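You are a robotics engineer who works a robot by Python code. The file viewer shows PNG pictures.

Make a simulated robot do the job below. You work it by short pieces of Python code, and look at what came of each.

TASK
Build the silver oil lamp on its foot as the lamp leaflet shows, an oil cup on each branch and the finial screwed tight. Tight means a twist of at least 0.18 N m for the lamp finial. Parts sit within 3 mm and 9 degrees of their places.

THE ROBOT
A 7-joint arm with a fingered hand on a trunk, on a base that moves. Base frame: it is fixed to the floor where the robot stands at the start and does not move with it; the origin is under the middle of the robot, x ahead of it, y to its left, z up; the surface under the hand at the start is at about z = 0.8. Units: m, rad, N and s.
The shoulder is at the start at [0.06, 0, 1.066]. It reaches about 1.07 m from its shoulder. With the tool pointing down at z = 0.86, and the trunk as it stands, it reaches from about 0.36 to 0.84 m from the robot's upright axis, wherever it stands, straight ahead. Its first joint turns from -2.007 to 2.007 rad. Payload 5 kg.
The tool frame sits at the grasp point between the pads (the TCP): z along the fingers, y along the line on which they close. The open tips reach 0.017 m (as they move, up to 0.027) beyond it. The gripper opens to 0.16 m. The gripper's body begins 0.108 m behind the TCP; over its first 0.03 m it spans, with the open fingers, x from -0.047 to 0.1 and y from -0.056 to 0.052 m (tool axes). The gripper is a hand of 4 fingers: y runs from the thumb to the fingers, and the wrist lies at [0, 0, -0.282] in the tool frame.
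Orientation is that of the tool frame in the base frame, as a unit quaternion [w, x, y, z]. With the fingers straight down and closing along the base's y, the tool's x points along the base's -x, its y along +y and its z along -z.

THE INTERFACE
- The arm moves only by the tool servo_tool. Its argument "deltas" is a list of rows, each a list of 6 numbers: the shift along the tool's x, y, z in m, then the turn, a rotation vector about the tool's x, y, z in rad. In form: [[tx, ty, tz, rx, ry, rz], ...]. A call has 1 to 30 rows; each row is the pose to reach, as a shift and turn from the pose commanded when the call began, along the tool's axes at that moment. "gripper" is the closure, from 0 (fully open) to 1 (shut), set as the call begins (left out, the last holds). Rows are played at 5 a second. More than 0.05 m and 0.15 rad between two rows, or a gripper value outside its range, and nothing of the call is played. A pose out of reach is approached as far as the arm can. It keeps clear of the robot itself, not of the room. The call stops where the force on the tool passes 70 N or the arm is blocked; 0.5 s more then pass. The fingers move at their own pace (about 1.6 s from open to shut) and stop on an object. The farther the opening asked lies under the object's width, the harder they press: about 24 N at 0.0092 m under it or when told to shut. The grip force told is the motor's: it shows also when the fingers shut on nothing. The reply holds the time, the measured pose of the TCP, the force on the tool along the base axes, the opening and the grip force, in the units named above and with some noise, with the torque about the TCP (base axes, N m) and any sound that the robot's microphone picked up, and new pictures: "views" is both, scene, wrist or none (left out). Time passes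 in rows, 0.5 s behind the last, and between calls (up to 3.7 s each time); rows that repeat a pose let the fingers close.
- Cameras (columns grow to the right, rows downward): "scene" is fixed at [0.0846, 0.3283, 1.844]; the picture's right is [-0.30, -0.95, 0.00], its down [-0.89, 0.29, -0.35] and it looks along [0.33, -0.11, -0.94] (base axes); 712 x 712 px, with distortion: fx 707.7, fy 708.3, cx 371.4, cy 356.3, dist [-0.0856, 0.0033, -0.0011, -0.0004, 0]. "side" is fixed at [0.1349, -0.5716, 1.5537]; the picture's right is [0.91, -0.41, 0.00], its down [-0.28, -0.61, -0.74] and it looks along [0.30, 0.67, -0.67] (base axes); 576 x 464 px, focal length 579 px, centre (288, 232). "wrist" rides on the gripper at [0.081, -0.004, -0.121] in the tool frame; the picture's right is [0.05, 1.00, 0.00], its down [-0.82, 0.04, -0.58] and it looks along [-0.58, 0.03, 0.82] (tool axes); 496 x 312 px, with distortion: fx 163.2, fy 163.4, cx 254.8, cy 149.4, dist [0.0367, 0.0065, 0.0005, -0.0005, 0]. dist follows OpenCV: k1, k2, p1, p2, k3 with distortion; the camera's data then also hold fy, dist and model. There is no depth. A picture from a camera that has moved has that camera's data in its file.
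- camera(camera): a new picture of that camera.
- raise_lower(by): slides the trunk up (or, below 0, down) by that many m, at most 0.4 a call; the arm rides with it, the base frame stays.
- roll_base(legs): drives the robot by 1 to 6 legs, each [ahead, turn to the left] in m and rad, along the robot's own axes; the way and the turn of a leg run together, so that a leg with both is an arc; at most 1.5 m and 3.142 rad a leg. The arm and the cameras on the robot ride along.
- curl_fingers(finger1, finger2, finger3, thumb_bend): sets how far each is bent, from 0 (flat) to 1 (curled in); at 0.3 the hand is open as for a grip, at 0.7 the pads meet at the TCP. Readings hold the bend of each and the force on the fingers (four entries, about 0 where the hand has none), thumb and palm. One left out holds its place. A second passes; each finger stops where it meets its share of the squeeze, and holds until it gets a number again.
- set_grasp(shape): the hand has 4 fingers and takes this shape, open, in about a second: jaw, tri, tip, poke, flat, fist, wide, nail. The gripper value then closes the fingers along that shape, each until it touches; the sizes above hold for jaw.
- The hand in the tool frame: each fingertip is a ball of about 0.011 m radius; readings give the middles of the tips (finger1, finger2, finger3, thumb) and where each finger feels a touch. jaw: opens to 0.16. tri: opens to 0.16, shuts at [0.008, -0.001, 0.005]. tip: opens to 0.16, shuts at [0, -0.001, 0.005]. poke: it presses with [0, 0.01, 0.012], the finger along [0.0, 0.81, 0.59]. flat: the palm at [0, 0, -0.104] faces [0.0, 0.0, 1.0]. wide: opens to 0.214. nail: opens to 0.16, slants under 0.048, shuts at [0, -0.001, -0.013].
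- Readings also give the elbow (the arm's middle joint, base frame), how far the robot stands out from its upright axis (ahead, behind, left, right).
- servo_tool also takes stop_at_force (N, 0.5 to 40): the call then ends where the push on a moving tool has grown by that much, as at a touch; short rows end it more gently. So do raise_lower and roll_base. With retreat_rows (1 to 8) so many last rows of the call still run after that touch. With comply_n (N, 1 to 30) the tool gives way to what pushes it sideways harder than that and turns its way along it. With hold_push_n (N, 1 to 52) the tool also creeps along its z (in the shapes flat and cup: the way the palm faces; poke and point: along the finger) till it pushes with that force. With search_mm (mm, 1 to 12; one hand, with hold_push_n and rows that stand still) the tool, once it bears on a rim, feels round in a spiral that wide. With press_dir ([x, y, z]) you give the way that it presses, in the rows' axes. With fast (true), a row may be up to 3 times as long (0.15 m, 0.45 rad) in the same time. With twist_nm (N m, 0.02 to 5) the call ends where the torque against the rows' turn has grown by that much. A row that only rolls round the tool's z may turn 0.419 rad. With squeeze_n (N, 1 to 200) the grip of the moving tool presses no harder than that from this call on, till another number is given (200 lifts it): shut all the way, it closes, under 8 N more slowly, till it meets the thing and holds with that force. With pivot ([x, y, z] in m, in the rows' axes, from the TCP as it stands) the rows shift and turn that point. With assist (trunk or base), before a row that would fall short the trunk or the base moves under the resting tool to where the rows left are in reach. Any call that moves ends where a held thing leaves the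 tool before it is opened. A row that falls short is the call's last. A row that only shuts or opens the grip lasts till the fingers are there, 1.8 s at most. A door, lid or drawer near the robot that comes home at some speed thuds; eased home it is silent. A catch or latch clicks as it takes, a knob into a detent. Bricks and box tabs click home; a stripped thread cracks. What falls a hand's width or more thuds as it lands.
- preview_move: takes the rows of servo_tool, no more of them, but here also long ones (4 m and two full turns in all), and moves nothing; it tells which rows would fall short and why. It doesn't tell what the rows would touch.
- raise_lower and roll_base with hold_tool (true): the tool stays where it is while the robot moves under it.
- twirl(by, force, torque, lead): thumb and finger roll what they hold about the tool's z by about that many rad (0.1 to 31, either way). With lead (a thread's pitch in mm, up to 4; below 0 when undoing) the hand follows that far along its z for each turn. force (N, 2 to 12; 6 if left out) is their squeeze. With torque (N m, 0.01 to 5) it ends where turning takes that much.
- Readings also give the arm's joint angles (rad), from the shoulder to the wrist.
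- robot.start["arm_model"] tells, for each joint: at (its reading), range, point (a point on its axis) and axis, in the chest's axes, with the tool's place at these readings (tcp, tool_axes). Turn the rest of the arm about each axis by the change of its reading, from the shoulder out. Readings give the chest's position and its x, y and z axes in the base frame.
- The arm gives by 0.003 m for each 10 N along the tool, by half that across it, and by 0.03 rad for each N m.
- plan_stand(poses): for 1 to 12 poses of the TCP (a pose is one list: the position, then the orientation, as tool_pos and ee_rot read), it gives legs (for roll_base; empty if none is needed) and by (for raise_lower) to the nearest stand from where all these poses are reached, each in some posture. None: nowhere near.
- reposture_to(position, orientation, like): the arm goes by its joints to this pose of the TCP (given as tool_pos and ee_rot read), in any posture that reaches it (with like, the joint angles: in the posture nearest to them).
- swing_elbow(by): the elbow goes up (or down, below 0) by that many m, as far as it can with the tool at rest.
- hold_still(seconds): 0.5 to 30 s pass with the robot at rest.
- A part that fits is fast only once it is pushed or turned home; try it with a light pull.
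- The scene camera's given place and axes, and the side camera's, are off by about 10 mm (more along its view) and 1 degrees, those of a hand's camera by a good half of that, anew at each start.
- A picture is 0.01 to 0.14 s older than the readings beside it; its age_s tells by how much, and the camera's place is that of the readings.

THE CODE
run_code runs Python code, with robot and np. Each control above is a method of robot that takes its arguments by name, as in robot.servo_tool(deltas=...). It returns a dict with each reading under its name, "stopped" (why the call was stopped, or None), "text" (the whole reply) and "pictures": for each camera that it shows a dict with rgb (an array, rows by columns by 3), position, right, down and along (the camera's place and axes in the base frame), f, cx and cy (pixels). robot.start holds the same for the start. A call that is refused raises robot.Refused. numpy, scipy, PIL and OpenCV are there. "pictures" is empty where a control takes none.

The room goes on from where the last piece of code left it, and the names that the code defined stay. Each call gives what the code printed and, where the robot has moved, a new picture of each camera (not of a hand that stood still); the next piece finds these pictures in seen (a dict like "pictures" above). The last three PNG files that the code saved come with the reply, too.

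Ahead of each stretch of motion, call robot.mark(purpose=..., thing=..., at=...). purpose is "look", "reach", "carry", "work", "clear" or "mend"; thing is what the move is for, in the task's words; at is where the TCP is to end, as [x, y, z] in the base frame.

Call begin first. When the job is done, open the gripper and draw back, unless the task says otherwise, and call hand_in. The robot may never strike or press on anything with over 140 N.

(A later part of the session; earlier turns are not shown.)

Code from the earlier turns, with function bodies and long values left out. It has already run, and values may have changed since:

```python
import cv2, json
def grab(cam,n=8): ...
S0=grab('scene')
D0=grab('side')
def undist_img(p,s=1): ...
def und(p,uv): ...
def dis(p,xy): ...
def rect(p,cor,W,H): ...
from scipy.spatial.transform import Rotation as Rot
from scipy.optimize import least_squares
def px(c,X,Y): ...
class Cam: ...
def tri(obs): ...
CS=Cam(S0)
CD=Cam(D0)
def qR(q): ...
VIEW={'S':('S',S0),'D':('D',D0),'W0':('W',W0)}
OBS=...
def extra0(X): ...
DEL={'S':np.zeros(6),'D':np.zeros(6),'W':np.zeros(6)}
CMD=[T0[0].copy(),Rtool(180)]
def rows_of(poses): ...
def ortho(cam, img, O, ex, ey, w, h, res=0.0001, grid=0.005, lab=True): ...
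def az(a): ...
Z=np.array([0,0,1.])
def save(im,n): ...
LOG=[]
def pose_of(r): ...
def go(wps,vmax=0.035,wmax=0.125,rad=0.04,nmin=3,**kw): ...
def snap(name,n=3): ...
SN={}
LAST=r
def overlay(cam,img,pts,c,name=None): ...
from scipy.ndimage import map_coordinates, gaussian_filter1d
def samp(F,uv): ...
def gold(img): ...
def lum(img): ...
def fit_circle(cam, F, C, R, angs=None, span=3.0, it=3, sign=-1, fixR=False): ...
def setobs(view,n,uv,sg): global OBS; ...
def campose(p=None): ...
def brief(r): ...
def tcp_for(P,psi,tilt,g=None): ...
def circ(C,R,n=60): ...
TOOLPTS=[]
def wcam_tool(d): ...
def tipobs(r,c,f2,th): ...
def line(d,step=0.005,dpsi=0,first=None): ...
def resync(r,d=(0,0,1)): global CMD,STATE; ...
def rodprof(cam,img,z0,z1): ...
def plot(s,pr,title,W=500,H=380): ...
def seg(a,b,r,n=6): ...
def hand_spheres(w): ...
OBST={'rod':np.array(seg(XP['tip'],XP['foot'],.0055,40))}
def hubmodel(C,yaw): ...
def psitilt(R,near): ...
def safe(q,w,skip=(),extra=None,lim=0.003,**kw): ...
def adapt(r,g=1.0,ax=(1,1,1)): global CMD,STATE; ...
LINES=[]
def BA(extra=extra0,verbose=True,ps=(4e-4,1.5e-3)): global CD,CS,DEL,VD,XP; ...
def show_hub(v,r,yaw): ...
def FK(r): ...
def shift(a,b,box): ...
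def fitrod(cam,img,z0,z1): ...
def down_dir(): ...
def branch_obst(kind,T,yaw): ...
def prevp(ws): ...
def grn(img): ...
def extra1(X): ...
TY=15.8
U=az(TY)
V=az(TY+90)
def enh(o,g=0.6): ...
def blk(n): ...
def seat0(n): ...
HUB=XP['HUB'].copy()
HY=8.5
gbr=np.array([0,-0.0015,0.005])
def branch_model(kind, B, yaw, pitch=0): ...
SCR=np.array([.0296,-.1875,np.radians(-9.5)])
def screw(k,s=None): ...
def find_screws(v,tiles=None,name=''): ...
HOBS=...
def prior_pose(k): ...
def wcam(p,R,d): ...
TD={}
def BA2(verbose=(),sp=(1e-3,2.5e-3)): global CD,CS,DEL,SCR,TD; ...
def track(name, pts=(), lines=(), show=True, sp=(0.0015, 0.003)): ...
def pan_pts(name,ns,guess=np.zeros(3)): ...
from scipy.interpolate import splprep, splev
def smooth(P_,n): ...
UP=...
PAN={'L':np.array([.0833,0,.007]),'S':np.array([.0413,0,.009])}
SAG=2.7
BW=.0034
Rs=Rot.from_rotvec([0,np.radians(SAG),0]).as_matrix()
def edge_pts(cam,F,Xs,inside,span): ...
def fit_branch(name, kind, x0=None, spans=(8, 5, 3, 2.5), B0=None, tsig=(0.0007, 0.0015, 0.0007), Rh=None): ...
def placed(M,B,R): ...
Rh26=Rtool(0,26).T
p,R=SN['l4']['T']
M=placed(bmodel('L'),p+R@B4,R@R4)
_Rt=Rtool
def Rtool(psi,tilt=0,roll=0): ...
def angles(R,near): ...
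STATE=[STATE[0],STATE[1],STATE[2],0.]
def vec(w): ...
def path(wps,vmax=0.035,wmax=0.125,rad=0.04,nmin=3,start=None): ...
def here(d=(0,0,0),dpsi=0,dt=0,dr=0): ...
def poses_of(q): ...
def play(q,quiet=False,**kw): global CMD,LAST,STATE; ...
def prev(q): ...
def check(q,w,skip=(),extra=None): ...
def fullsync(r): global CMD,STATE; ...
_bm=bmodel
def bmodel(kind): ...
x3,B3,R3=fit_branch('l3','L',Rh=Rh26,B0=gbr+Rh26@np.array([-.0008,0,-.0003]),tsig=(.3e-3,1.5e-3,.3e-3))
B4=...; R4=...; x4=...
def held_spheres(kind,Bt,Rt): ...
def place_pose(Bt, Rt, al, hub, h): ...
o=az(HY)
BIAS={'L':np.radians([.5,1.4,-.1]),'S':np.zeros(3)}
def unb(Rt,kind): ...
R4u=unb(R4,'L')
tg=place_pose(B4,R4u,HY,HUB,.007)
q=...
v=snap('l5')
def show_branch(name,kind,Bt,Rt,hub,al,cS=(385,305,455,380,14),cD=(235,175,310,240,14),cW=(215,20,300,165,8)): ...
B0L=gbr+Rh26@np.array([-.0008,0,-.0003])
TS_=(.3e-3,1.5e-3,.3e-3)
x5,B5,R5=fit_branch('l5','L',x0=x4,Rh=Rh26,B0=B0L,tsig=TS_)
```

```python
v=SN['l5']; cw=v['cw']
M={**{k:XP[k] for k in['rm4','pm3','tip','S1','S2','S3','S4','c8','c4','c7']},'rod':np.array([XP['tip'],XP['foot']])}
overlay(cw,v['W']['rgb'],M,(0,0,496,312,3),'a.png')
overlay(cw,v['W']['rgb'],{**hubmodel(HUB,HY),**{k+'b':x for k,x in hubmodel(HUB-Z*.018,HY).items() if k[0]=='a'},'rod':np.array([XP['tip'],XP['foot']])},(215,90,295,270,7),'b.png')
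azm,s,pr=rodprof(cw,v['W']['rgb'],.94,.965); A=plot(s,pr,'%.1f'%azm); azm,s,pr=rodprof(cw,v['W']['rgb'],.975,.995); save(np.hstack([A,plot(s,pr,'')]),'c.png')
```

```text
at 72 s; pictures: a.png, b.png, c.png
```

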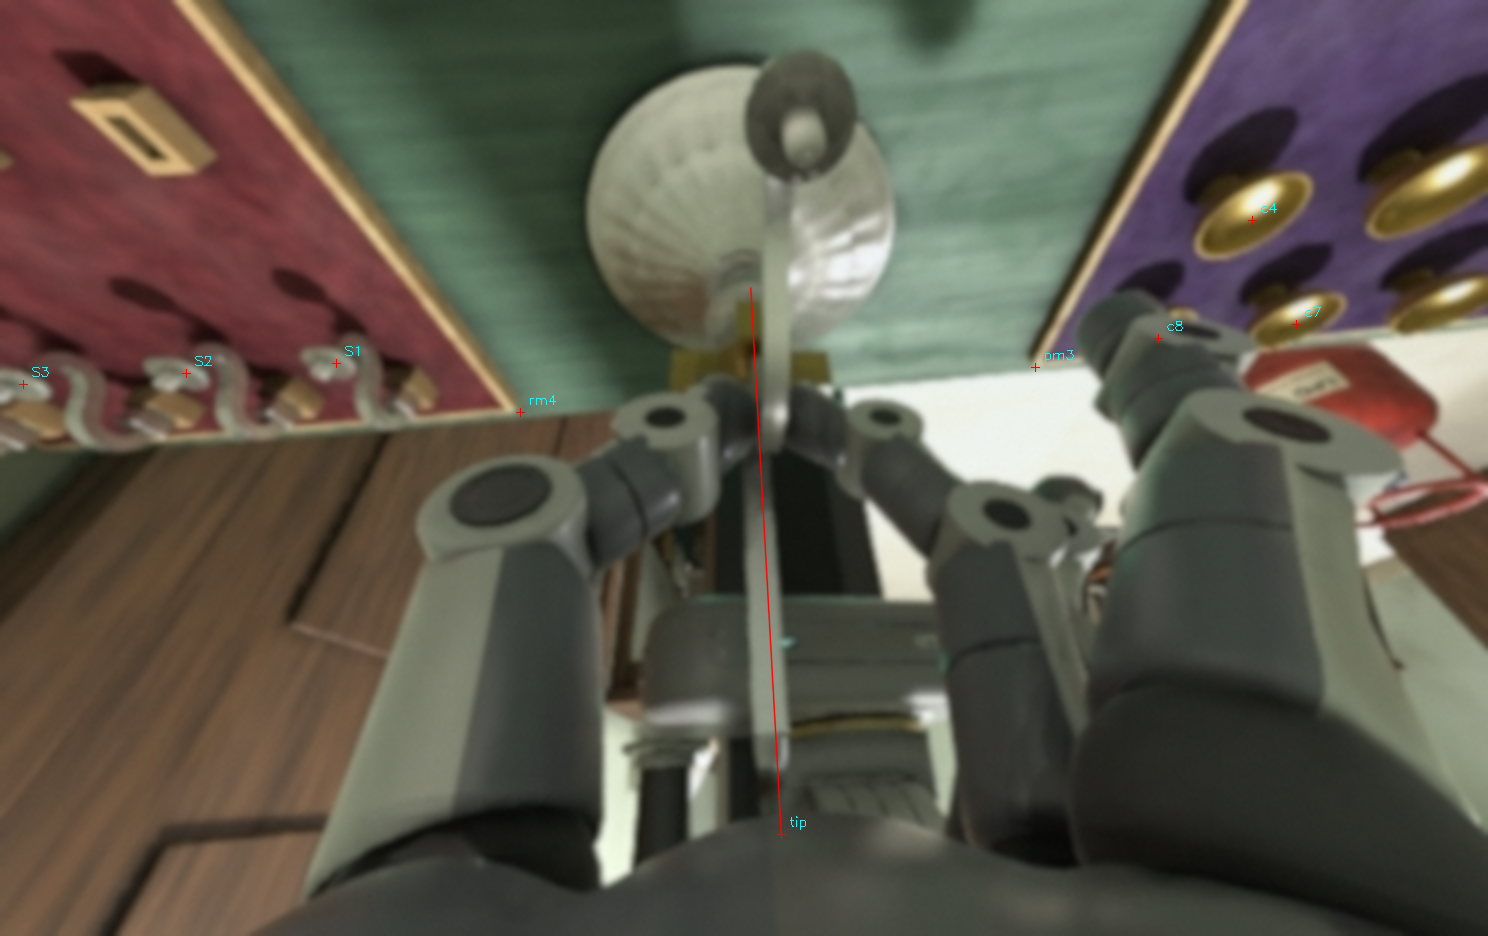

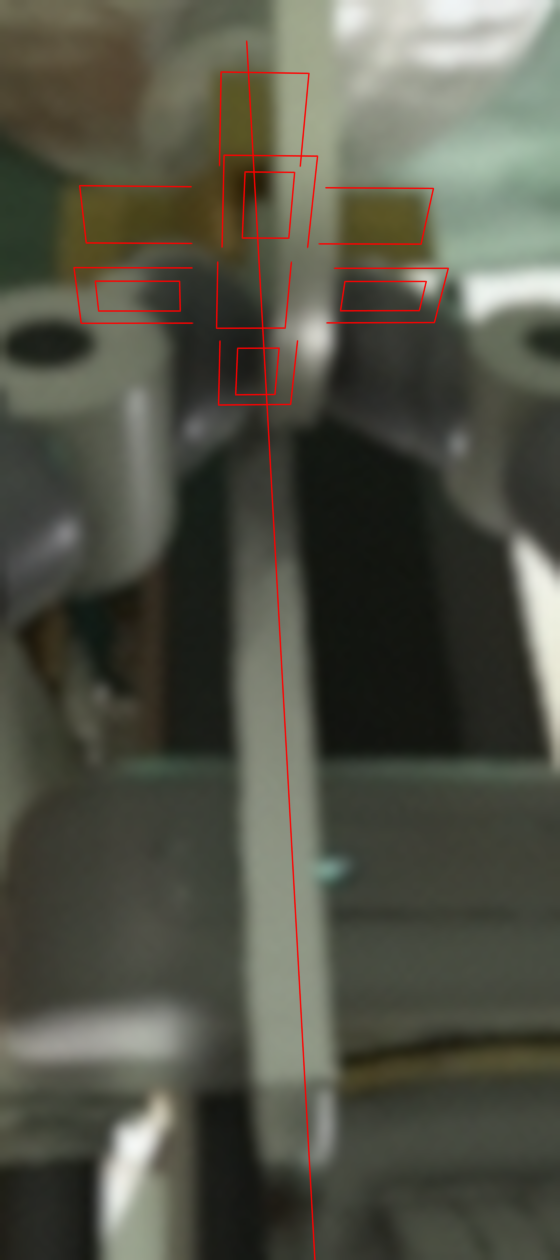

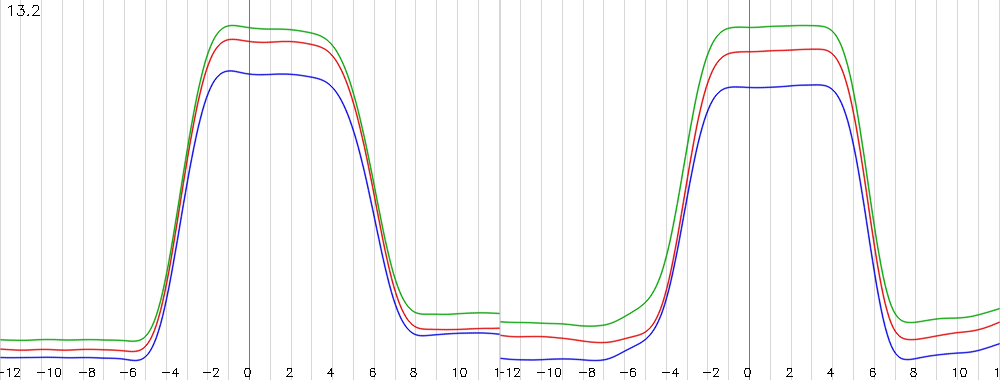

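```python
def addview(k):
    VIEW['W'+k]=('W',SN[k]['W'])
    for cn,i,o_,d in find_screws(SN[k]):
        if np.abs(d).max()<2.2: HOBS.append((k,cn,'scr',i,o_,.3))
for k in['l2','l3','l4','l5']: addview(k)
for k,ns in[('l2',['L1','L2']),('l3',['L1','L2']),('l1',['L1','L2'])]:
    cw=Cam(SN[k]['W'],DEL['W']); G_=grn(SN[k]['W']['rgb'])
    for n in ns:
        C,uv2,b,rms=fit_circle(cw,G_,XP[n]+(U*.001+V*.001)*(2 if k=='l1' else 1),0.00905,span=3); print(k,n,np.round((C-XP[n])[:2]*1e3,1),round(b,2),round(rms,2)); setobs('W'+k,n,uv2,.5)
cw=SN['l5']['cw']
for n,xy,sg in[('S1',(330,360),.6),('S2',(176,372),.7),('rm4',(518,410),.7),('pm3',(1034,365),.7)]: setobs('Wl5',n,px((0,0,3),*xy),sg)
for n in['c4','c7']:
    C,uv2,b,rms=fit_circle(cw,gold(SN['l5']['W']['rgb']),XP[n],0.0165); print(n,np.round((C-XP[n])[:2]*1e3,1),b,rms); setobs('Wl5',n,uv2,.5)
setobs('Wl5','HUB',cw.proj(HUB)+np.array([-12,3])/7,.4)
for z in(.952,.985): LINES.append(('Wl5',z,cw.proj(np.r_[XP['tip'][:2],z]+az(103.2)*.0013),.25))
tp=SN['l2']['r']['fingertips']
HOBS+=[('l2','S','pt',np.r_[0,tp[1][1:]],px((230,345,11),735,470),.6),('l2','S','pt',np.r_[0,tp[3][1:]],px((230,345,11),410,660),.6)]
TO=np.zeros(3)
def BA2(verbose=(),sp=(1e-3,2.5e-3)):
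    global DEL,CS,CD,SCR,TD,TO
    names=sorted({o[1] for o in OBS}); sn=sorted({h[0] for h in HOBS}|{k[1:] for k in VIEW if k[0]=='W'})
    PP={k:prior_pose(k) for k in sn}
    x0=np.r_[DEL['S'],DEL['D'],DEL['W'],SCR,TO,np.ravel([TD.get(k,np.zeros(6)) for k in sn]),np.ravel([XP[n] for n in names])]
    o1=24; o0=o1+6*len(sn); idx={n:i for i,n in enumerate(names)}
    byv={k:[o for o in OBS if o[0]==k] for k in VIEW}
    byv={k:(ol,[idx[o[1]] for o in ol],np.array([o[2] for o in ol]),np.array([o[3] for o in ol])[:,None]) for k,ol in byv.items() if ol}
    TX=np.array([t[0] for t in TOOLPTS]); TU=np.array([t[1] for t in TOOLPTS]); TS=np.array([t[2] for t in TOOLPTS])[:,None]
    cache={}
    def memo(key,f):
        if key not in cache: cache[key]=f()
        return cache[key]
    def res(x,full=False):
        D={'S':x[:6],'D':x[6:12],'W':x[12:18]}; s=x[18:21]; to=x[21:24]; Xs=x[o0:].reshape(-1,3); X=dict(zip(names,Xs)); td=dict(zip(sn,x[o1:o0].reshape(-1,6)))
        T={k:memo((k,td[k].tobytes()),lambda:(PP[k][0]+td[k][:3],Rot.from_rotvec(td[k][3:]).as_matrix()@PP[k][1])) for k in sn}
        cams={k:(memo((k,D[t].tobytes()),lambda:Cam(p,D[t])) if t!='W' else memo((k,D['W'].tobytes(),td[k[1:]].tobytes()),lambda:wcam(*T[k[1:]],D['W']))) for k,(t,p) in VIEW.items()}
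        r=[]; info=[]
        for k,(ol,ii,uv,sg) in byv.items():
            e=cams[k].proj(Xs[ii])-uv; r+=list((e/sg).ravel())
            if full: info+=[(k,o[1],ee) for o,ee in zip(ol,e)]
        for cn in 'SD':
            H=[h for h in HOBS if h[1]==cn]
            e=cams[cn].proj(np.array([T[h[0]][0]+T[h[0]][1]@(screw(h[3],s) if h[2]=='scr' else h[3]+to) for h in H]))-np.array([h[4] for h in H])
            r+=list((e/np.array([h[5] for h in H])[:,None]).ravel())
            if full: info+=[(cn,h[0]+h[2],ee) for h,ee in zip(H,e)]
        for k,z,uv,sg in LINES:
            a,b=cams[k].proj(np.array([np.r_[X['tip'][:2],z-.003],np.r_[X['tip'][:2],z+.003]])); t=(b-a)/np.linalg.norm(b-a)
            e=t[0]*(uv-a)[1]-t[1]*(uv-a)[0]; r.append(e/sg); info.append((k,'line',np.array([e])))
        e=memo(('wt',D['W'].tobytes()),lambda:wcam_tool(D['W'])).proj(TX+to)-TU; r+=list((e/TS/1.3).ravel()); info+=[('tool','tip',ee) for ee in e]
        r+=extra1(X)+list(to/1.5e-3)
        sg=np.array([.008,.008,.014,.012,.012,.012])
        r+=list(D['S']/sg)+list(D['D']/sg)+list(D['W']/(sg*.55))
        for k in sn: r+=list((td[k][:3]-.4*(PP[k][2]-PP[k][0]))/sp[0])+list(td[k][3:]/sp[1])
        return (info,X,D,td,s,to) if full else np.array(r)
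    r=least_squares(res,x0,loss='soft_l1',f_scale=2,x_scale='jac',max_nfev=12)
    info,X_,DEL,TD,SCR,TO=res(r.x,True); XP.update(X_)
    sd=np.sqrt(np.diag(np.linalg.inv(r.jac.T@r.jac)))
    CS=Cam(S0,DEL['S']); CD=Cam(D0,DEL['D'])
    print('cost',r.cost,len(r.fun)-len(r.x),DEL,sd[12:18],SCR,'TO',TO)
    for k,n,e in info:
        if np.abs(e).max()>0.9: print('  res',k,n,e)
    for n in verbose: print(n,XP[n],sd[o0+3*idx[n]:o0+3*idx[n]+3])
    return PP
PP=BA2(['ball','tip','HUB','hubB','pm1','rm1','L1','L2','L4','S1','S4','c4'])
for k in SN: print(k,'true-cam',np.round(TD[k]*1e3,1),'true-tool',np.round((TD[k][:3]+PP[k][0]-PP[k][2])*1e3,1))
```

```text
l2 L1 [0.7 1. ] -0.11 0.19
l2 L2 [0.5 1.3] 0.75 0.25
l3 L1 [0.8 0.9] 0.19 0.18
l3 L2 [0.4 2. ] 0.82 0.18
l1 L1 [1.8 2.5] 0.13 0.1
l1 L2 [1.5 3.1] 0.72 0.14
c4 [0.2 1.9] 0.9058117293774076 0.18598011592766991
c7 [1.2 3.3] 0.4834158183812125 0.4984574986272587
cost 86.19085563217115 396 {'S': array([ 0.001 ,  0.0011, -0.0215,  0.0036,  0.0079,  0.0114]), 'D': array([ 0.0046, -0.0003, -0.0051, -0.0002,  0.0009,  0.0093]), 'W': array([-0.0013,  0.0014, -0.0011, -0.0164,  0.0044,  0.0121])} [0.0003 0.0005 0.0007 0.0018 0.0018 0.0015] [ 0.0302 -0.1856 -0.1211] TO [0.0003 0.0018 0.0001]
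  res D h0_fp [0.4466 1.5987]
  res Wb1 peg [ 1.0009 -0.0499]
  res tool tip [-1.4018  0.9253]
  res tool tip [ 1.6643 -1.2256]
  res tool tip [1.685  1.1608]
ball [ 0.5251 -0.0107  0.8584] [0.0006 0.0005 0.0008]
tip [0.4082 0.1521 1.0238] [0.0003 0.0003 0.001 ]
HUB [0.408  0.1521 0.8982] [0.0004 0.0004 0.0008]
hubB [ 0.5919 -0.2021  0.8295] [0.0008 0.0007 0.0009]
pm1 [0.6425 0.0446 0.8116] [0.0009 0.0007 0.001 ]
rm1 [0.5556 0.3531 0.8116] [0.0008 0.0007 0.001 ]
L1 [0.502  0.378  0.8412] [0.0005 0.0004 0.0008]
L2 [0.4848 0.4394 0.8412] [0.0005 0.0005 0.0008]
L4 [0.4501 0.5624 0.8413] [0.0008 0.0007 0.0009]
S1 [0.3416 0.3326 0.8426] [0.0005 0.0005 0.0008]
S4 [0.2894 0.5172 0.8427] [0.0007 0.0008 0.0009]
c4 [ 0.4713 -0.044   0.8333] [0.0006 0.0004 0.0008]
b0 true-cam [-0.1  0.7 -0.7  1.1 -0.6  0.1] true-tool [-1.1 -0.4  0.3]
b1 true-cam [ 0.7  0.7 -0.2 -0.7  0.   1.2] true-tool [-0.1 -0.9  0.1]
b2 true-cam [ 0.4  0.4  0.6 -0.1  0.1  0. ] true-tool [-0.4 -0.4 -0.6]
b3 true-cam [ 0.5  0.6 -0.   0.   0.5 -0. ] true-tool [ 0.3 -0.3  1. ]
b4 true-cam [-0.2  1.   0.5 -0.3 -0.1 -0.1] true-tool [-0.4 -1.1  0.4]
b5 true-cam [ 0.3  0.2  0.3  0.2  0.6 -0.2] true-tool [-0.1 -1.   0.4]
b6 true-cam [ 0.7  0.1 -0.4  0.6  0.3 -0.1] true-tool [ 0.1 -1.2 -0.2]
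b7 true-cam [-0.8  0.4 -0.4  0.2 -0.1 -0. ] true-tool [-0.  -0.6  0.1]
h0 true-cam [ 0.1  0.8 -0.7  1.2  1.6 -0.8] true-tool [ 0.6 -0.8  0.5]
h1 true-cam [ 0.1  0.4  0.8 -1.5 -0.5 -0.4] true-tool [ 0.8 -0.3  0.4]
h2 true-cam [-0.1  0.1 -0.6  0.4  0.   0.2] true-tool [ 0.4 -1.   0.4]
h3 true-cam [-0.2  0.8  0.2 -0.6 -0.5 -0.5] true-tool [-1.1  0.3 -0. ]
h4 true-cam [ 0.   0.2 -0.1  0.1  0.2  0.1] true-tool [ 0.4 -0.6  0.1]
h5 true-cam [ 0.5  0.6 -0.2 -0.2 -1.1  0.3] true-tool [-1.7 -1.5 -0.7]
h6 true-cam [-0.2  0.2 -0.2  0.3 -0.9  0.5] true-tool [-0.6 -0.5 -0.5]
h7 true-cam [-0.4  1.   0.3 -0.2 -0.6  0.2] true-tool [ 0.4 -1.5 -0.4]
h8 true-cam [-0.4  0.6  0.7  0.  -0.3 -0.1] true-tool [-0.4 -0.4 -0.6]
h9 true-cam [-0.5  0.5  0.5 -0.  -0.6  0.1] true-tool [-0.4 -0.5 -0.8]
h10 true-cam [-0.4  0.7  0.4  0.2 -0.3  0. ] true-tool [-0.3 -0.8 -0.3]
h11 true-cam [ 0.1  1.3  0.8 -0.5 -0.2  0. ] true-tool [-0.2 -1.2  0. ]
h12 true-cam [ 0.   1.4  0.4 -0.   0.7 -0.5] true-tool [-0.2 -1.7 -0.1]
h13 true-cam [ 0.3  0.7  0.2 -0.   0.6 -0.3] true-tool [ 0.4 -0.7  0.4]
h14 true-cam [ 0.5  0.7 -0.7  0.1  0.3 -0.1] true-tool [ 0.1 -1.6  0.6]
l0 true-cam [ 0.5  0.  -1.2  1.4 -0.9 -0.3] true-tool [-0.2 -1.5 -0.5]
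l1 true-cam [-0.6 -0.9 -0.4 -1.1  0.7 -0.2] true-tool [-0.9  0.5 -0.3]
0 true-cam [ 1.4 -0.2  0.5 -0.8  0.7 -1.4] true-tool [ 0.1 -0.3 -0.6]
l2 true-cam [ 0.7  0.6  0.4 -0.9 -0.2  0.1] true-tool [-0.3 -0.9 -1. ]
l3 true-cam [ 0.2  0.3 -0.4 -0.7  1.6  1.3] true-tool [-0.  -0.1 -0. ]
l4 true-cam [-0.4 -0.2 -0.7  0.4  0.3 -0.1] true-tool [ 0.8 -0.5 -0.2]
l5 true-cam [ 0.4  0.5  1.5 -0.7  0.3  0.7] true-tool [-0.6 -0.1  0.1]
at 72 s; pictures: none, as the robot has not moved
```

```python
gbr=np.array([.0003,.0003,.005]); HUB=XP['HUB'].copy()
def refresh():
    OBST['rod']=np.array(seg(XP['tip'],XP['foot'],.0055,40))
    OBST['hub']=np.array([np.r_[HUB+az(HY+90*k)*rr-Z*.008,.0085] for k in range(4) for rr in(.008,.015,.022)])
    for n in list(OBST):
        if n[0] in 'LS' and len(n)==2: OBST[n]=branch_obst(n[0],seat0(n),TY)
refresh()
def edge_pts(cam,F,Xs,inside,span):
    P_=cam.proj(Xs); T=np.gradient(P_,axis=0); N=np.c_[T[:,1],-T[:,0]]; N/=np.linalg.norm(N,axis=1)[:,None]+1e-9
    N*=np.sign(((P_-cam.proj(inside))*N).sum(1))[:,None]
    t=np.linspace(-span,span,81); uv=P_[:,None]+t[None,:,None]*N[:,None]
    g=np.sqrt(sum((gaussian_filter1d(samp(F[...,k].astype(float),uv),3,axis=1,order=1)/(t[1]-t[0]))**2 for k in range(3))/3)
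    i=g.argmax(1); return P_+t[i][:,None]*N,N,np.clip(g.max(1)/8,0,1)*(i>1)*(i<79)
grn_=grn
def fit_branch(name,kind,x0=None,spans=(4,3,2.5,2.5),B0=None,tsig=(.3e-3,1.5e-3,.3e-3),Rh=None):
    v=SN[name]; cam=wcam_tool(DEL['W']); F=v['W']['rgb']; M=bmodel(kind); P_=UP[kind]
    R0=Rh; B0=gbr if B0 is None else B0; x=np.zeros(6) if x0 is None else np.array(x0,float)
    def tf(X,x): return B0+(x[:3]+X@Rot.from_rotvec(x[3:]).as_matrix().T)@R0.T
    lo,hi={'L':(.010,.052),'S':(.004,.021)}[kind]; m=(P_[:,0]>lo)&(P_[:,0]<hi)
    sets=[(M['e1'][m],M['e-1'][m]),(M['e-1'][m],M['e1'][m]),(M['pan'][:-1],np.tile(PAN[kind],(72,1)))]
    for sp in spans:
        E=[edge_pts(cam,F,tf(X,x),tf(I,x),min(sp,3) if j<2 else sp) for j,(X,I) in enumerate(sets)]
        def f(y):
            r=[w*(((cam.proj(tf(X,y[:6]))-e)*N).sum(1)+y[6+(j==2)])/.8 for j,((X,I),(e,N,w)) in enumerate(zip(sets,E))]
            return np.r_[np.concatenate(r),y[:3]/np.array(tsig),y[3:6]/.15,y[6:]/.3]
        o=least_squares(f,np.r_[x,0,0],loss='soft_l1',f_scale=.5,x_scale=[1e-3]*3+[1e-2]*3+[.3,.3]); x=o.x[:6]
    print(name,'shift mm',np.round(x[:3]*1e3,2),'roll,pitch,yaw deg',np.round(np.degrees(x[3:]),2),'bias',np.round(o.x[6:],2),'cost',round(o.cost,1))
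    return x,B0+R0@x[:3],R0@Rot.from_rotvec(x[3:]).as_matrix()
def ba_pose(k):
    p,R,_,_=prior_pose(k); SN[k]['T']=(p+TD[k][:3],Rot.from_rotvec(TD[k][3:]).as_matrix()@R); SN[k]['cw']=wcam(*SN[k]['T'],DEL['W']); return SN[k]['T']
p,R=ba_pose('l3'); B0L=(blk('L1')-p)@R; Rh=R.T@np.c_[U,V,Z]; print('block in tool',B0L,'off pinch',Rh.T@(B0L-gbr))
x3,B3,R3=fit_branch('l3','L',Rh=Rh,B0=B0L)
x4,B4,R4=fit_branch('l4','L',x0=x4,Rh=Rh,B0=B0L)
x5,B5,R5=fit_branch('l5','L',x0=x4,Rh=Rh,B0=B0L)
BIAS['L']=x3[3:].copy(); ba_pose('l5')
show_branch('l5','L',B5,unb(R5,'L'),HUB,HY)
```

```text
block in tool [-0.0004 -0.0002  0.0066] off pinch [-0.0013  0.0005 -0.0011]
l3 shift mm [-0.06  0.42  0.08] roll,pitch,yaw deg [ 0.72  0.74 -0.4 ] bias [0.04 0.34] cost 26.9
l4 shift mm [-0.05 -0.1   0.06] roll,pitch,yaw deg [ 3.87  5.94 -1.36] bias [-0.18  0.61] cost 16.7
l5 shift mm [-0.05 -0.08  0.  ] roll,pitch,yaw deg [ 3.85  6.73 -1.37] bias [-0.14 -0.07] cost 15.1
tenon - socket (out,left,up) mm [-1.55 -2.42  4.63] rot deg [-0.1  1.2  0.2]
at 72 s; pictures: a.png, b.png, c.png
```

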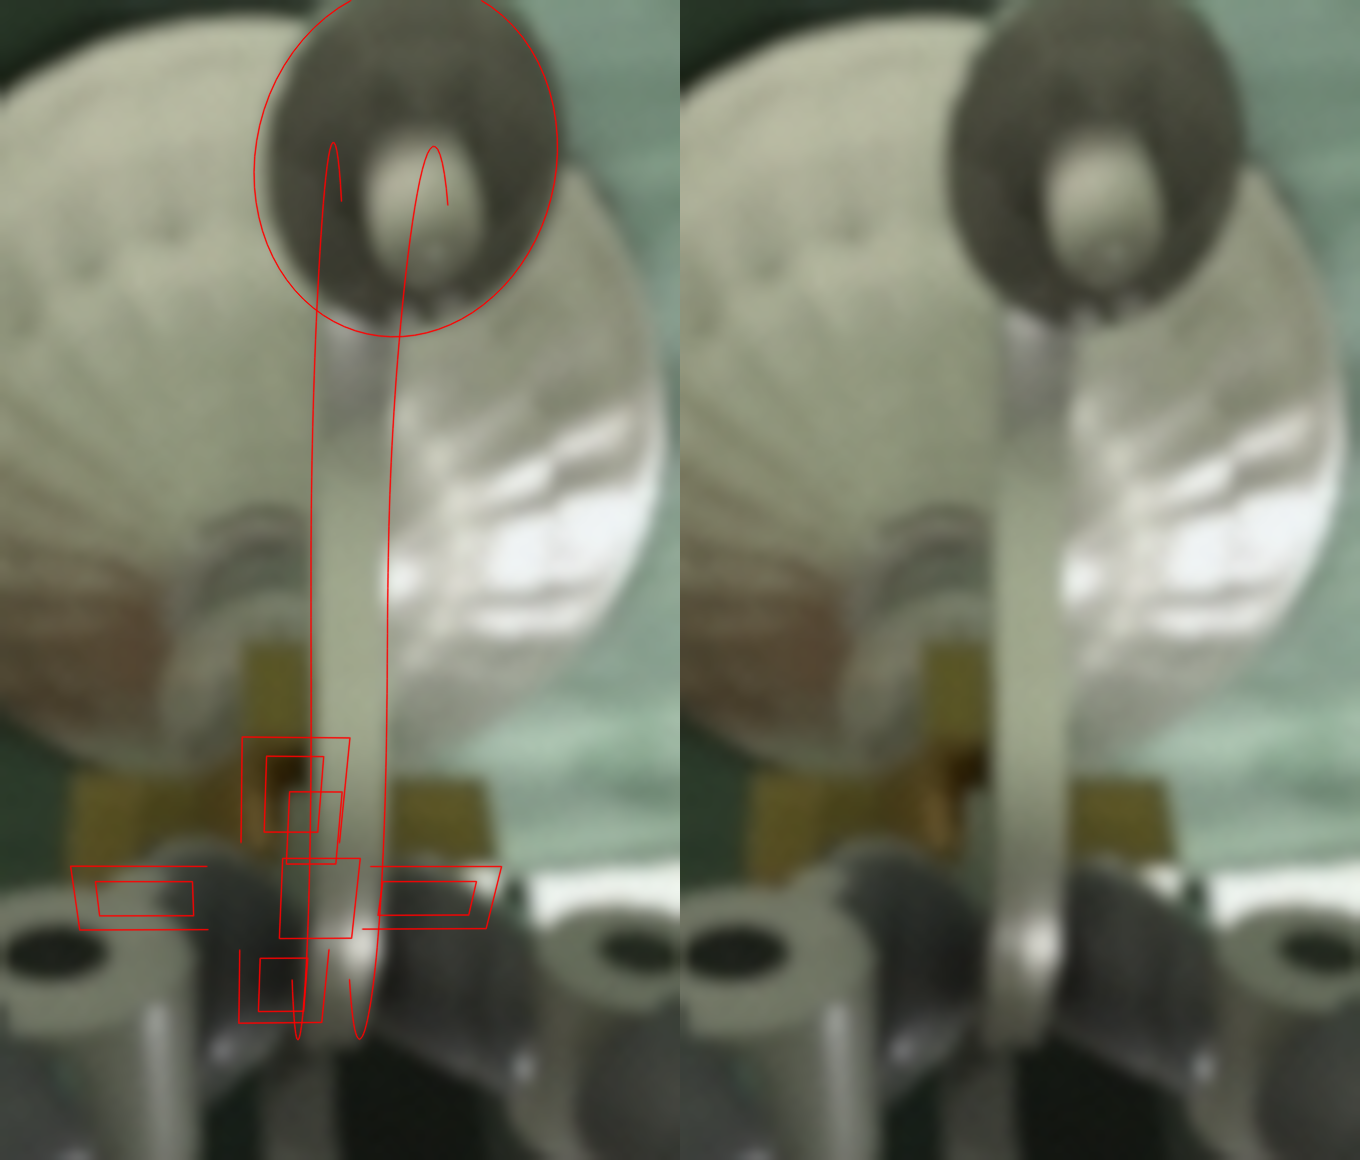

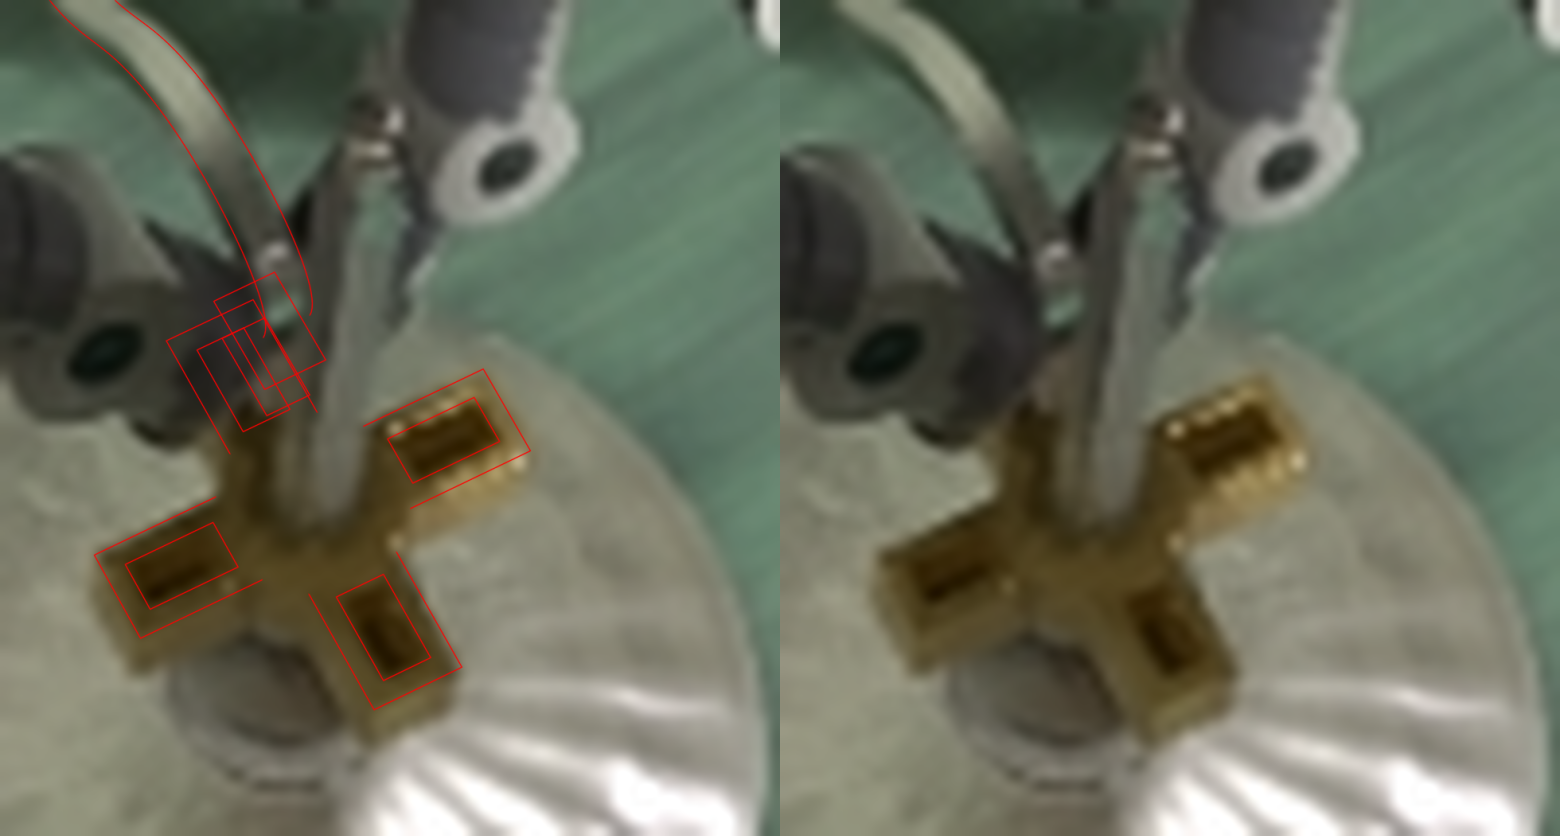

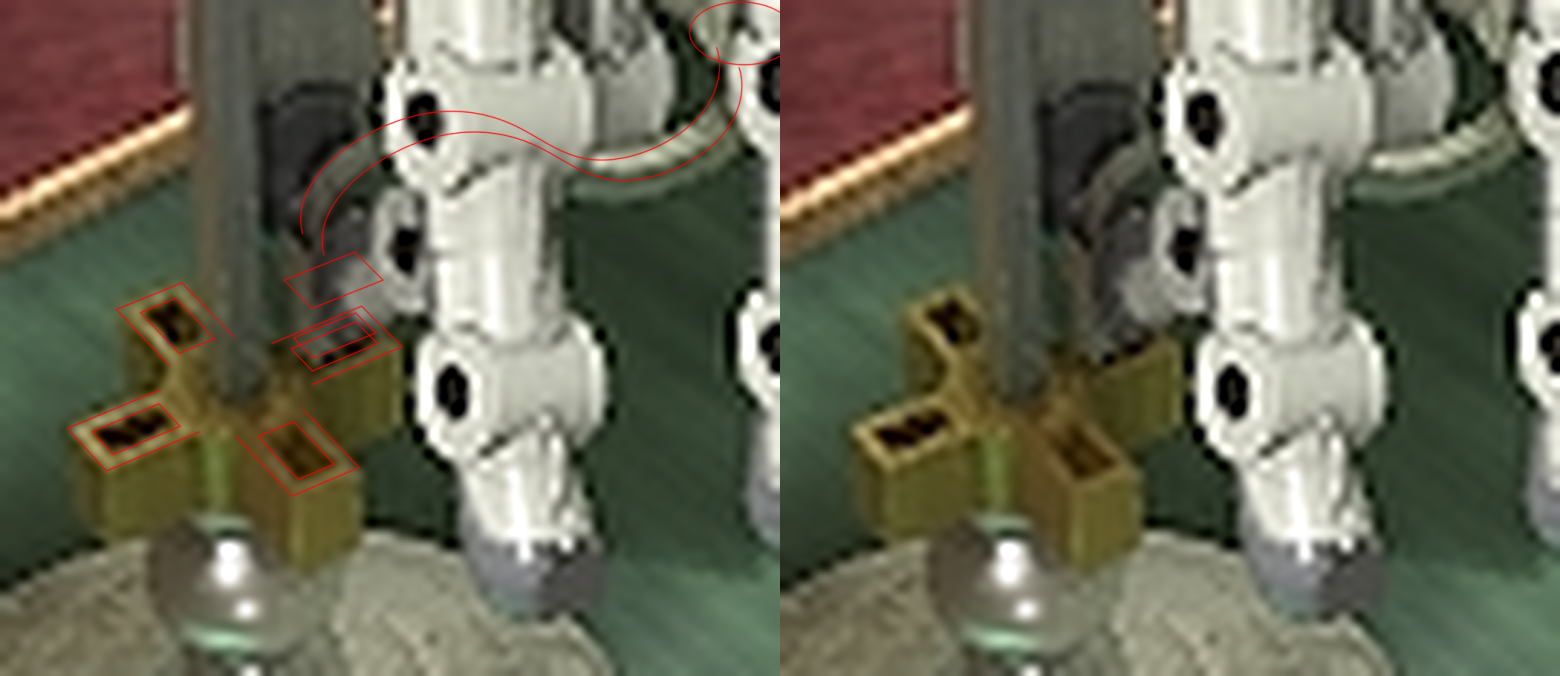

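```python
c_=az(HY)*.0012+az(HY+90)*.0021
q=[here(c_*.8),here(c_-Z*.001)]+[here(c_-Z*z) for z in np.arange(.003,.0191,.002)]
r=play(q,stop_at_force=3)
if r['stopped']: resync(r)
v=snap('l6'); track('l6'); x6,B6,R6=fit_branch('l6','L',x0=x5,Rh=Rh,B0=B0L)
show_branch('l6','L',B6,unb(R6,'L'),HUB,HY)
```

```text
t 73.4 pos [0.4303 0.1557 0.9236] err mm [ 0.7132  0.281  12.1342] rot [ 0.002  -0.0019 -0.0002] F [-0.6, -0.4, -0.5] M [-0.02, 0.0, 0.0] w 0.004 gf 24.1 stop stopped in row 6: the force on the tool changed by as much as was asked; the commanded pose now lies on the row's line, as far along as the tool got
   tips [0.0004, 0.011, 0.0059] [0.0004, -0.0145, 0.0039] ff [0.0, 23.0, 0.1, 0.1, 23.1, 0.0] q [0.023, 0.379, 0.483, 1.939, -0.546, 1.408, 1.552]
    ['touch: [-, [0.0004, 0.0043, 0.0066], -, [0.0001, -0.0045, 0.0039]]', "joints allow a turn about the tool's z of: [1.571, -4.887]", "stopped in row 6: the force on the tool changed by as much as was asked; the commanded pose now lies on the row's line, as far along as the tool got"]
   cam-derived err mm [ 0.1591  0.8193 12.1844] rot [ 0.0056 -0.002  -0.001 ]
l6 true-cam [-0.3  0.7  1.4 -0.5 -0.   0.4] true-cmd [-0.2  1.5  1.4] [ 5.1 -2.1 -0.6] [('S', 3), ('S', 4), ('D', 2), ('D', 3)] res [ 0.4  1.1 -0.4 -0.8 -1.5 -2.6  9.1  6.8]
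l6 shift mm [-0.06  0.39  0.  ] roll,pitch,yaw deg [ 3.8   5.99 -1.31] bias [-0.02 -0.14] cost 16.6
tenon - socket (out,left,up) mm [-0.44  1.79  1.18] rot deg [-0.1  0.3  0.3]
at 73 s; pictures: scene, wrist, side, a.png, b.png, c.png
```

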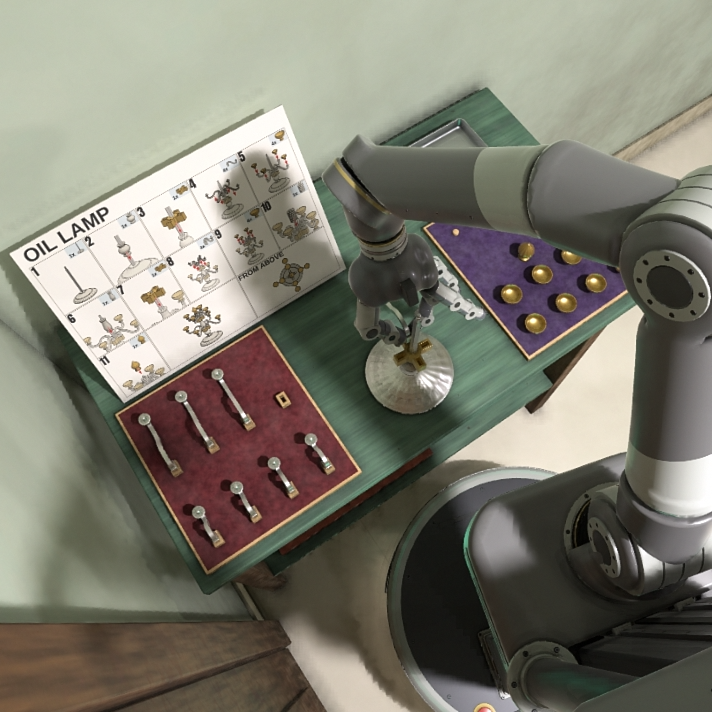

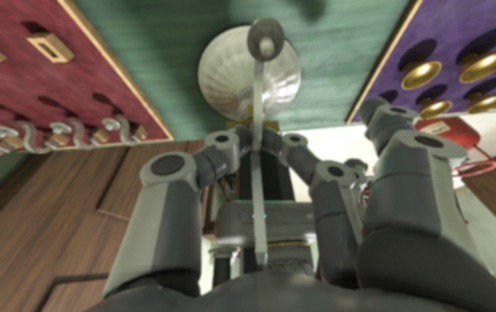

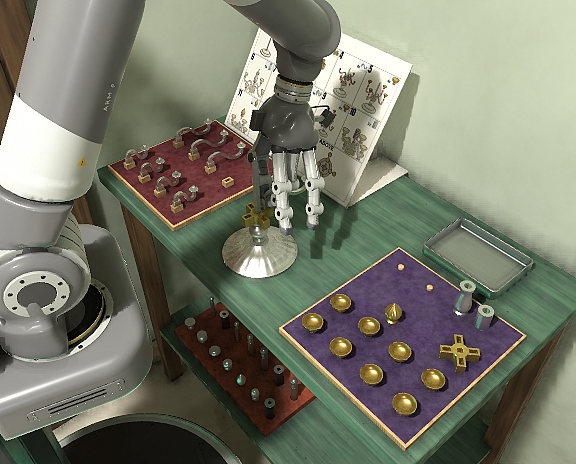

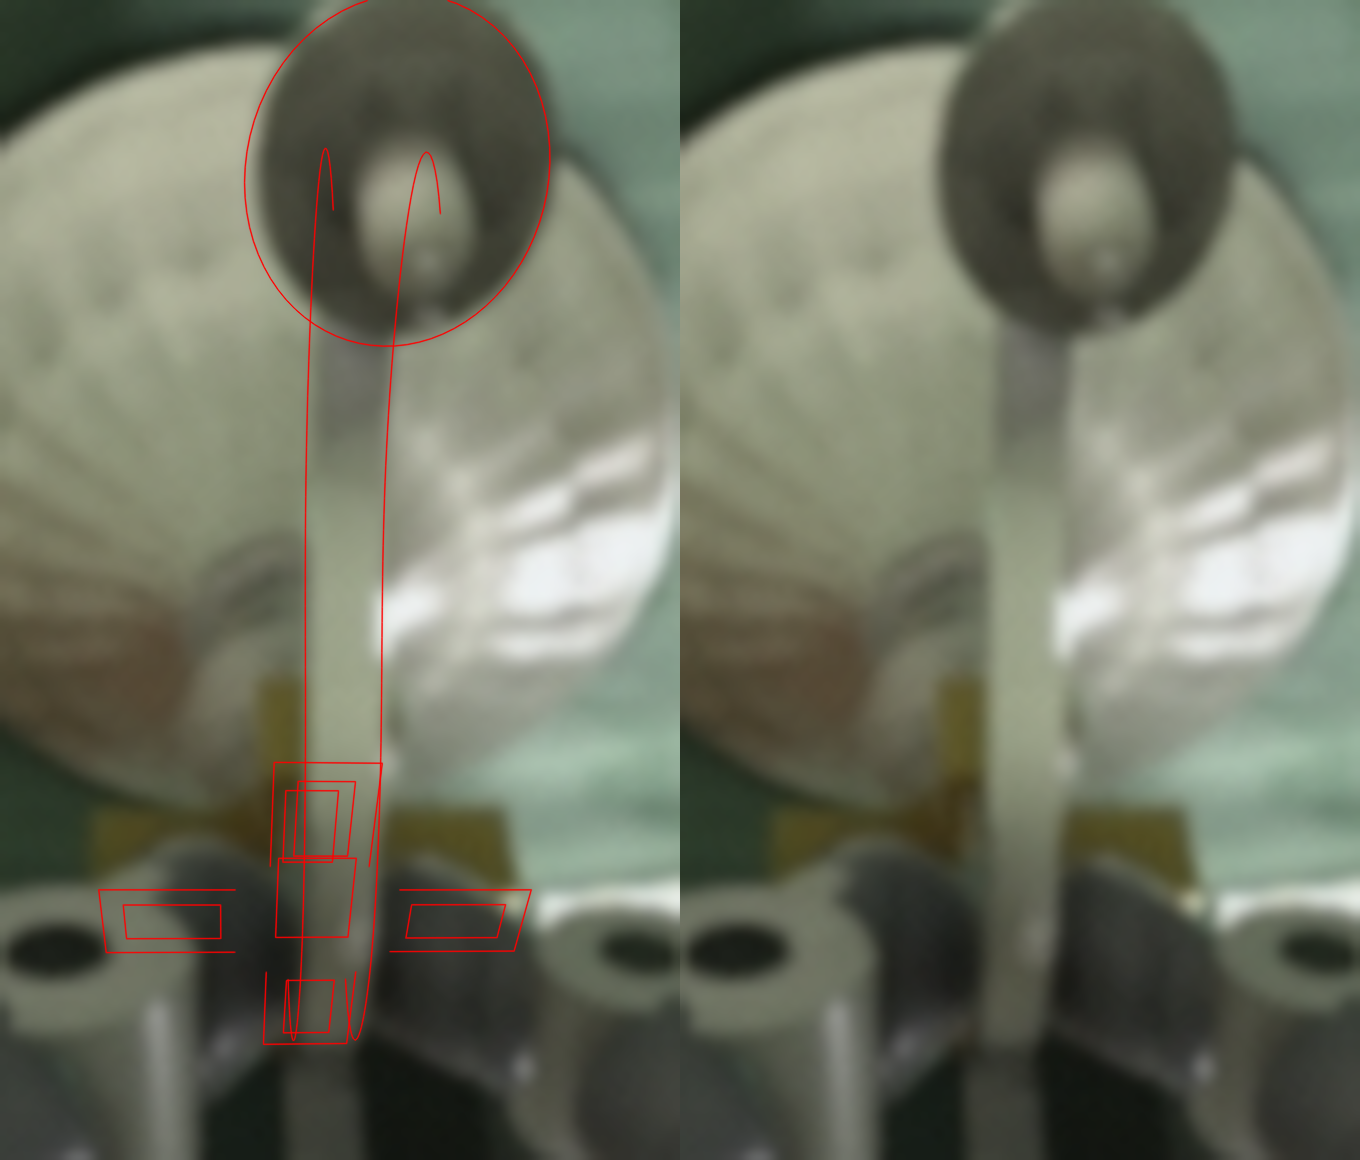

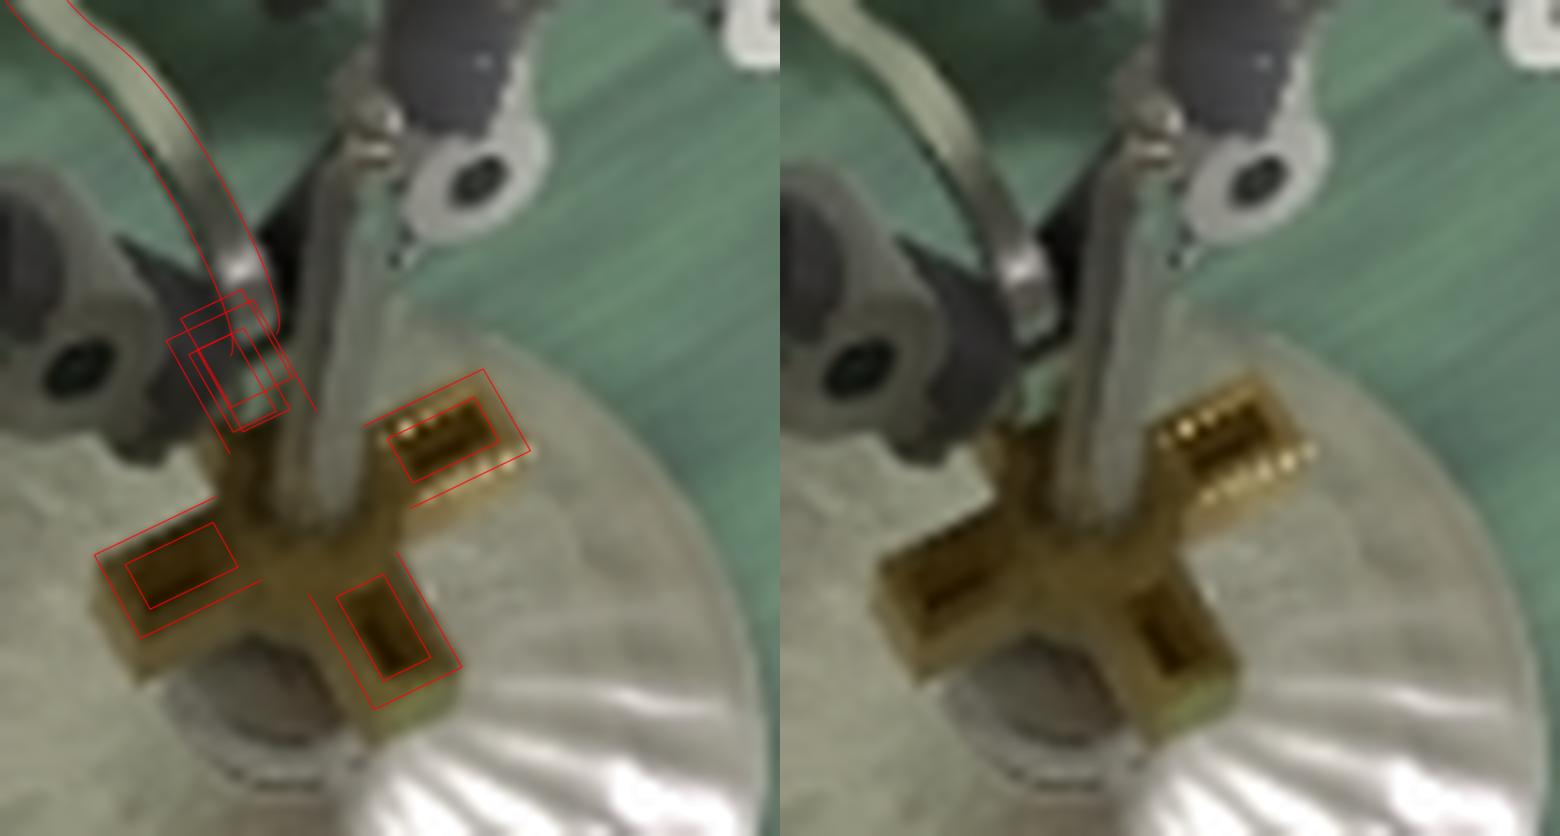

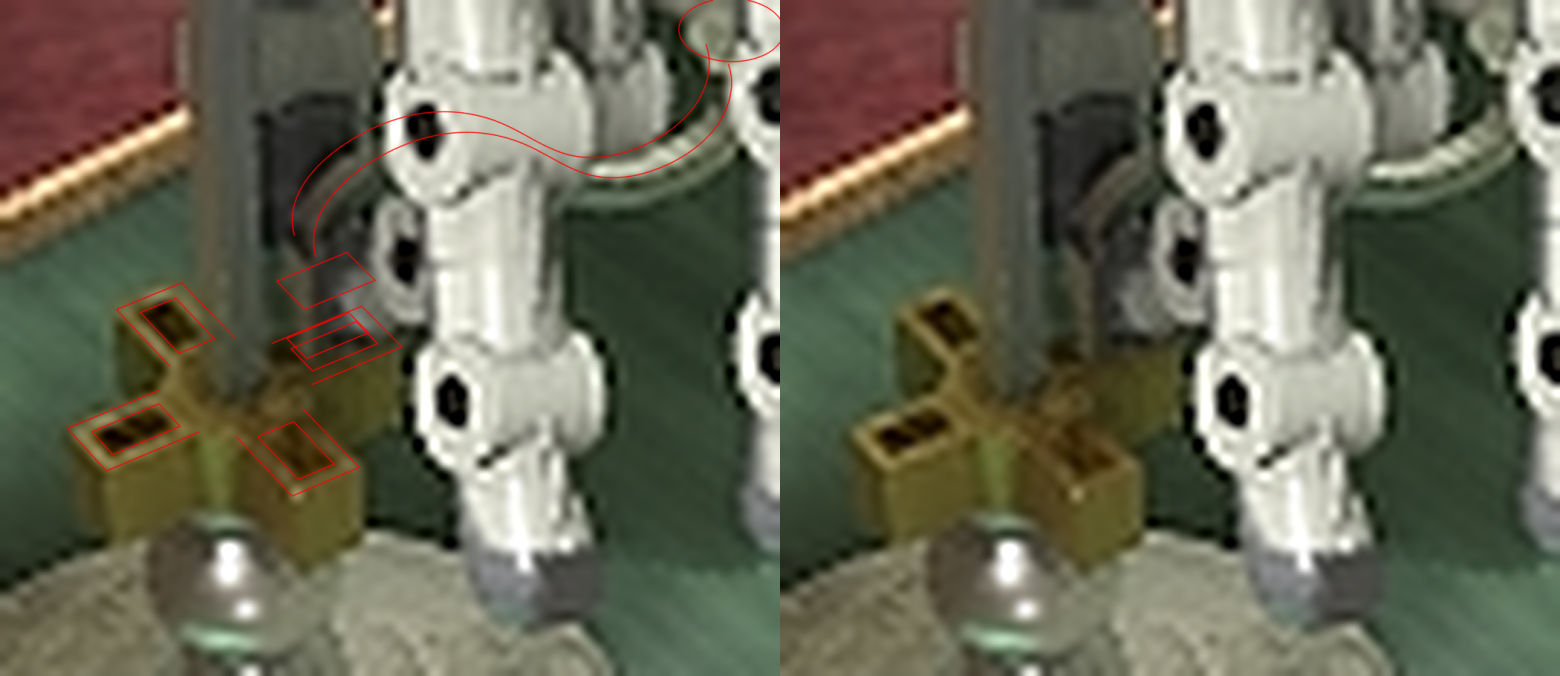

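```python
robot.mark(purpose='work',thing='long branch 1',at=list(map(float,STATE[0]-Z*.012)))
r=play([here()]*2,hold_push_n=5,search_mm=2,press_dir=down_dir())
def resync3(r):
    global CMD,STATE
    p=.6*r['cp'][0]+.4*np.array(r['tool_pos']); STATE[0]=p.copy(); CMD[0]=p.copy()
resync3(r)
def find_screws(v,tiles=None,name='',_f=find_screws): return [s for s in _f(v,tiles,name) if np.abs(s[3]).max()<2.0]
v=snap('l7'); track('l7'); x7,B7,R7=fit_branch('l7','L',x0=x6,Rh=Rh,B0=B0L,spans=(6,4,3,2.5))
show_branch('l7','L',B7,unb(R7,'L'),HUB,HY)
```

```text
t 91.8 pos [0.4308 0.1559 0.9126] err mm [  1.2132   0.481  -11.0502] rot [ 0.002  -0.0019 -0.0002] F [2.1, 1.2, 1.5] M [0.01, -0.02, -0.01] w 0.0034 gf 24.4 stop None
   tips [0.0004, 0.011, 0.0059] [0.0003, -0.0143, 0.0041] ff [0.0, 23.8, 0.0, 0.1, 24.2, 0.0] q [0.0, 0.393, 0.457, 1.95, -0.534, 1.374, 1.562]
    ['mean force: [0.79, -0.12, 2.4]', 'touch: [-, [0.0002, 0.0042, 0.0053], -, [-0.001, -0.0041, 0.004]]', "joints allow a turn about the tool's z of: [1.571, -4.887]", 'the tool went since the first touch: [-0.0005, -0.0006, 0.0002]']
   cam-derived err mm [ -0.0353   0.0159 -11.3447] rot [ 0.0047 -0.0017  0.0001]
l7 true-cam [ 0.8  0.4 -0.1 -0.6  0.2  0.7] true-cmd [ 0.3  0.2 -0.2] [ 4.1 -1.5  0.8] [('S', 3), ('S', 4), ('D', 2), ('D', 3)] res [ 0.4  0.6 -0.4 -0.9 -0.3  0.5  0.  -0.4]
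l7 shift mm [-0.05 -0.29  0.03] roll,pitch,yaw deg [ 2.58  6.49 -1.01] bias [-0.14 -0.03] cost 20.9
tenon - socket (out,left,up) mm [  0.13  -0.54 -11.56] rot deg [-1.4  0.9  0.6]
at 92 s; pictures: scene, wrist, side, a.png, b.png, c.png
```

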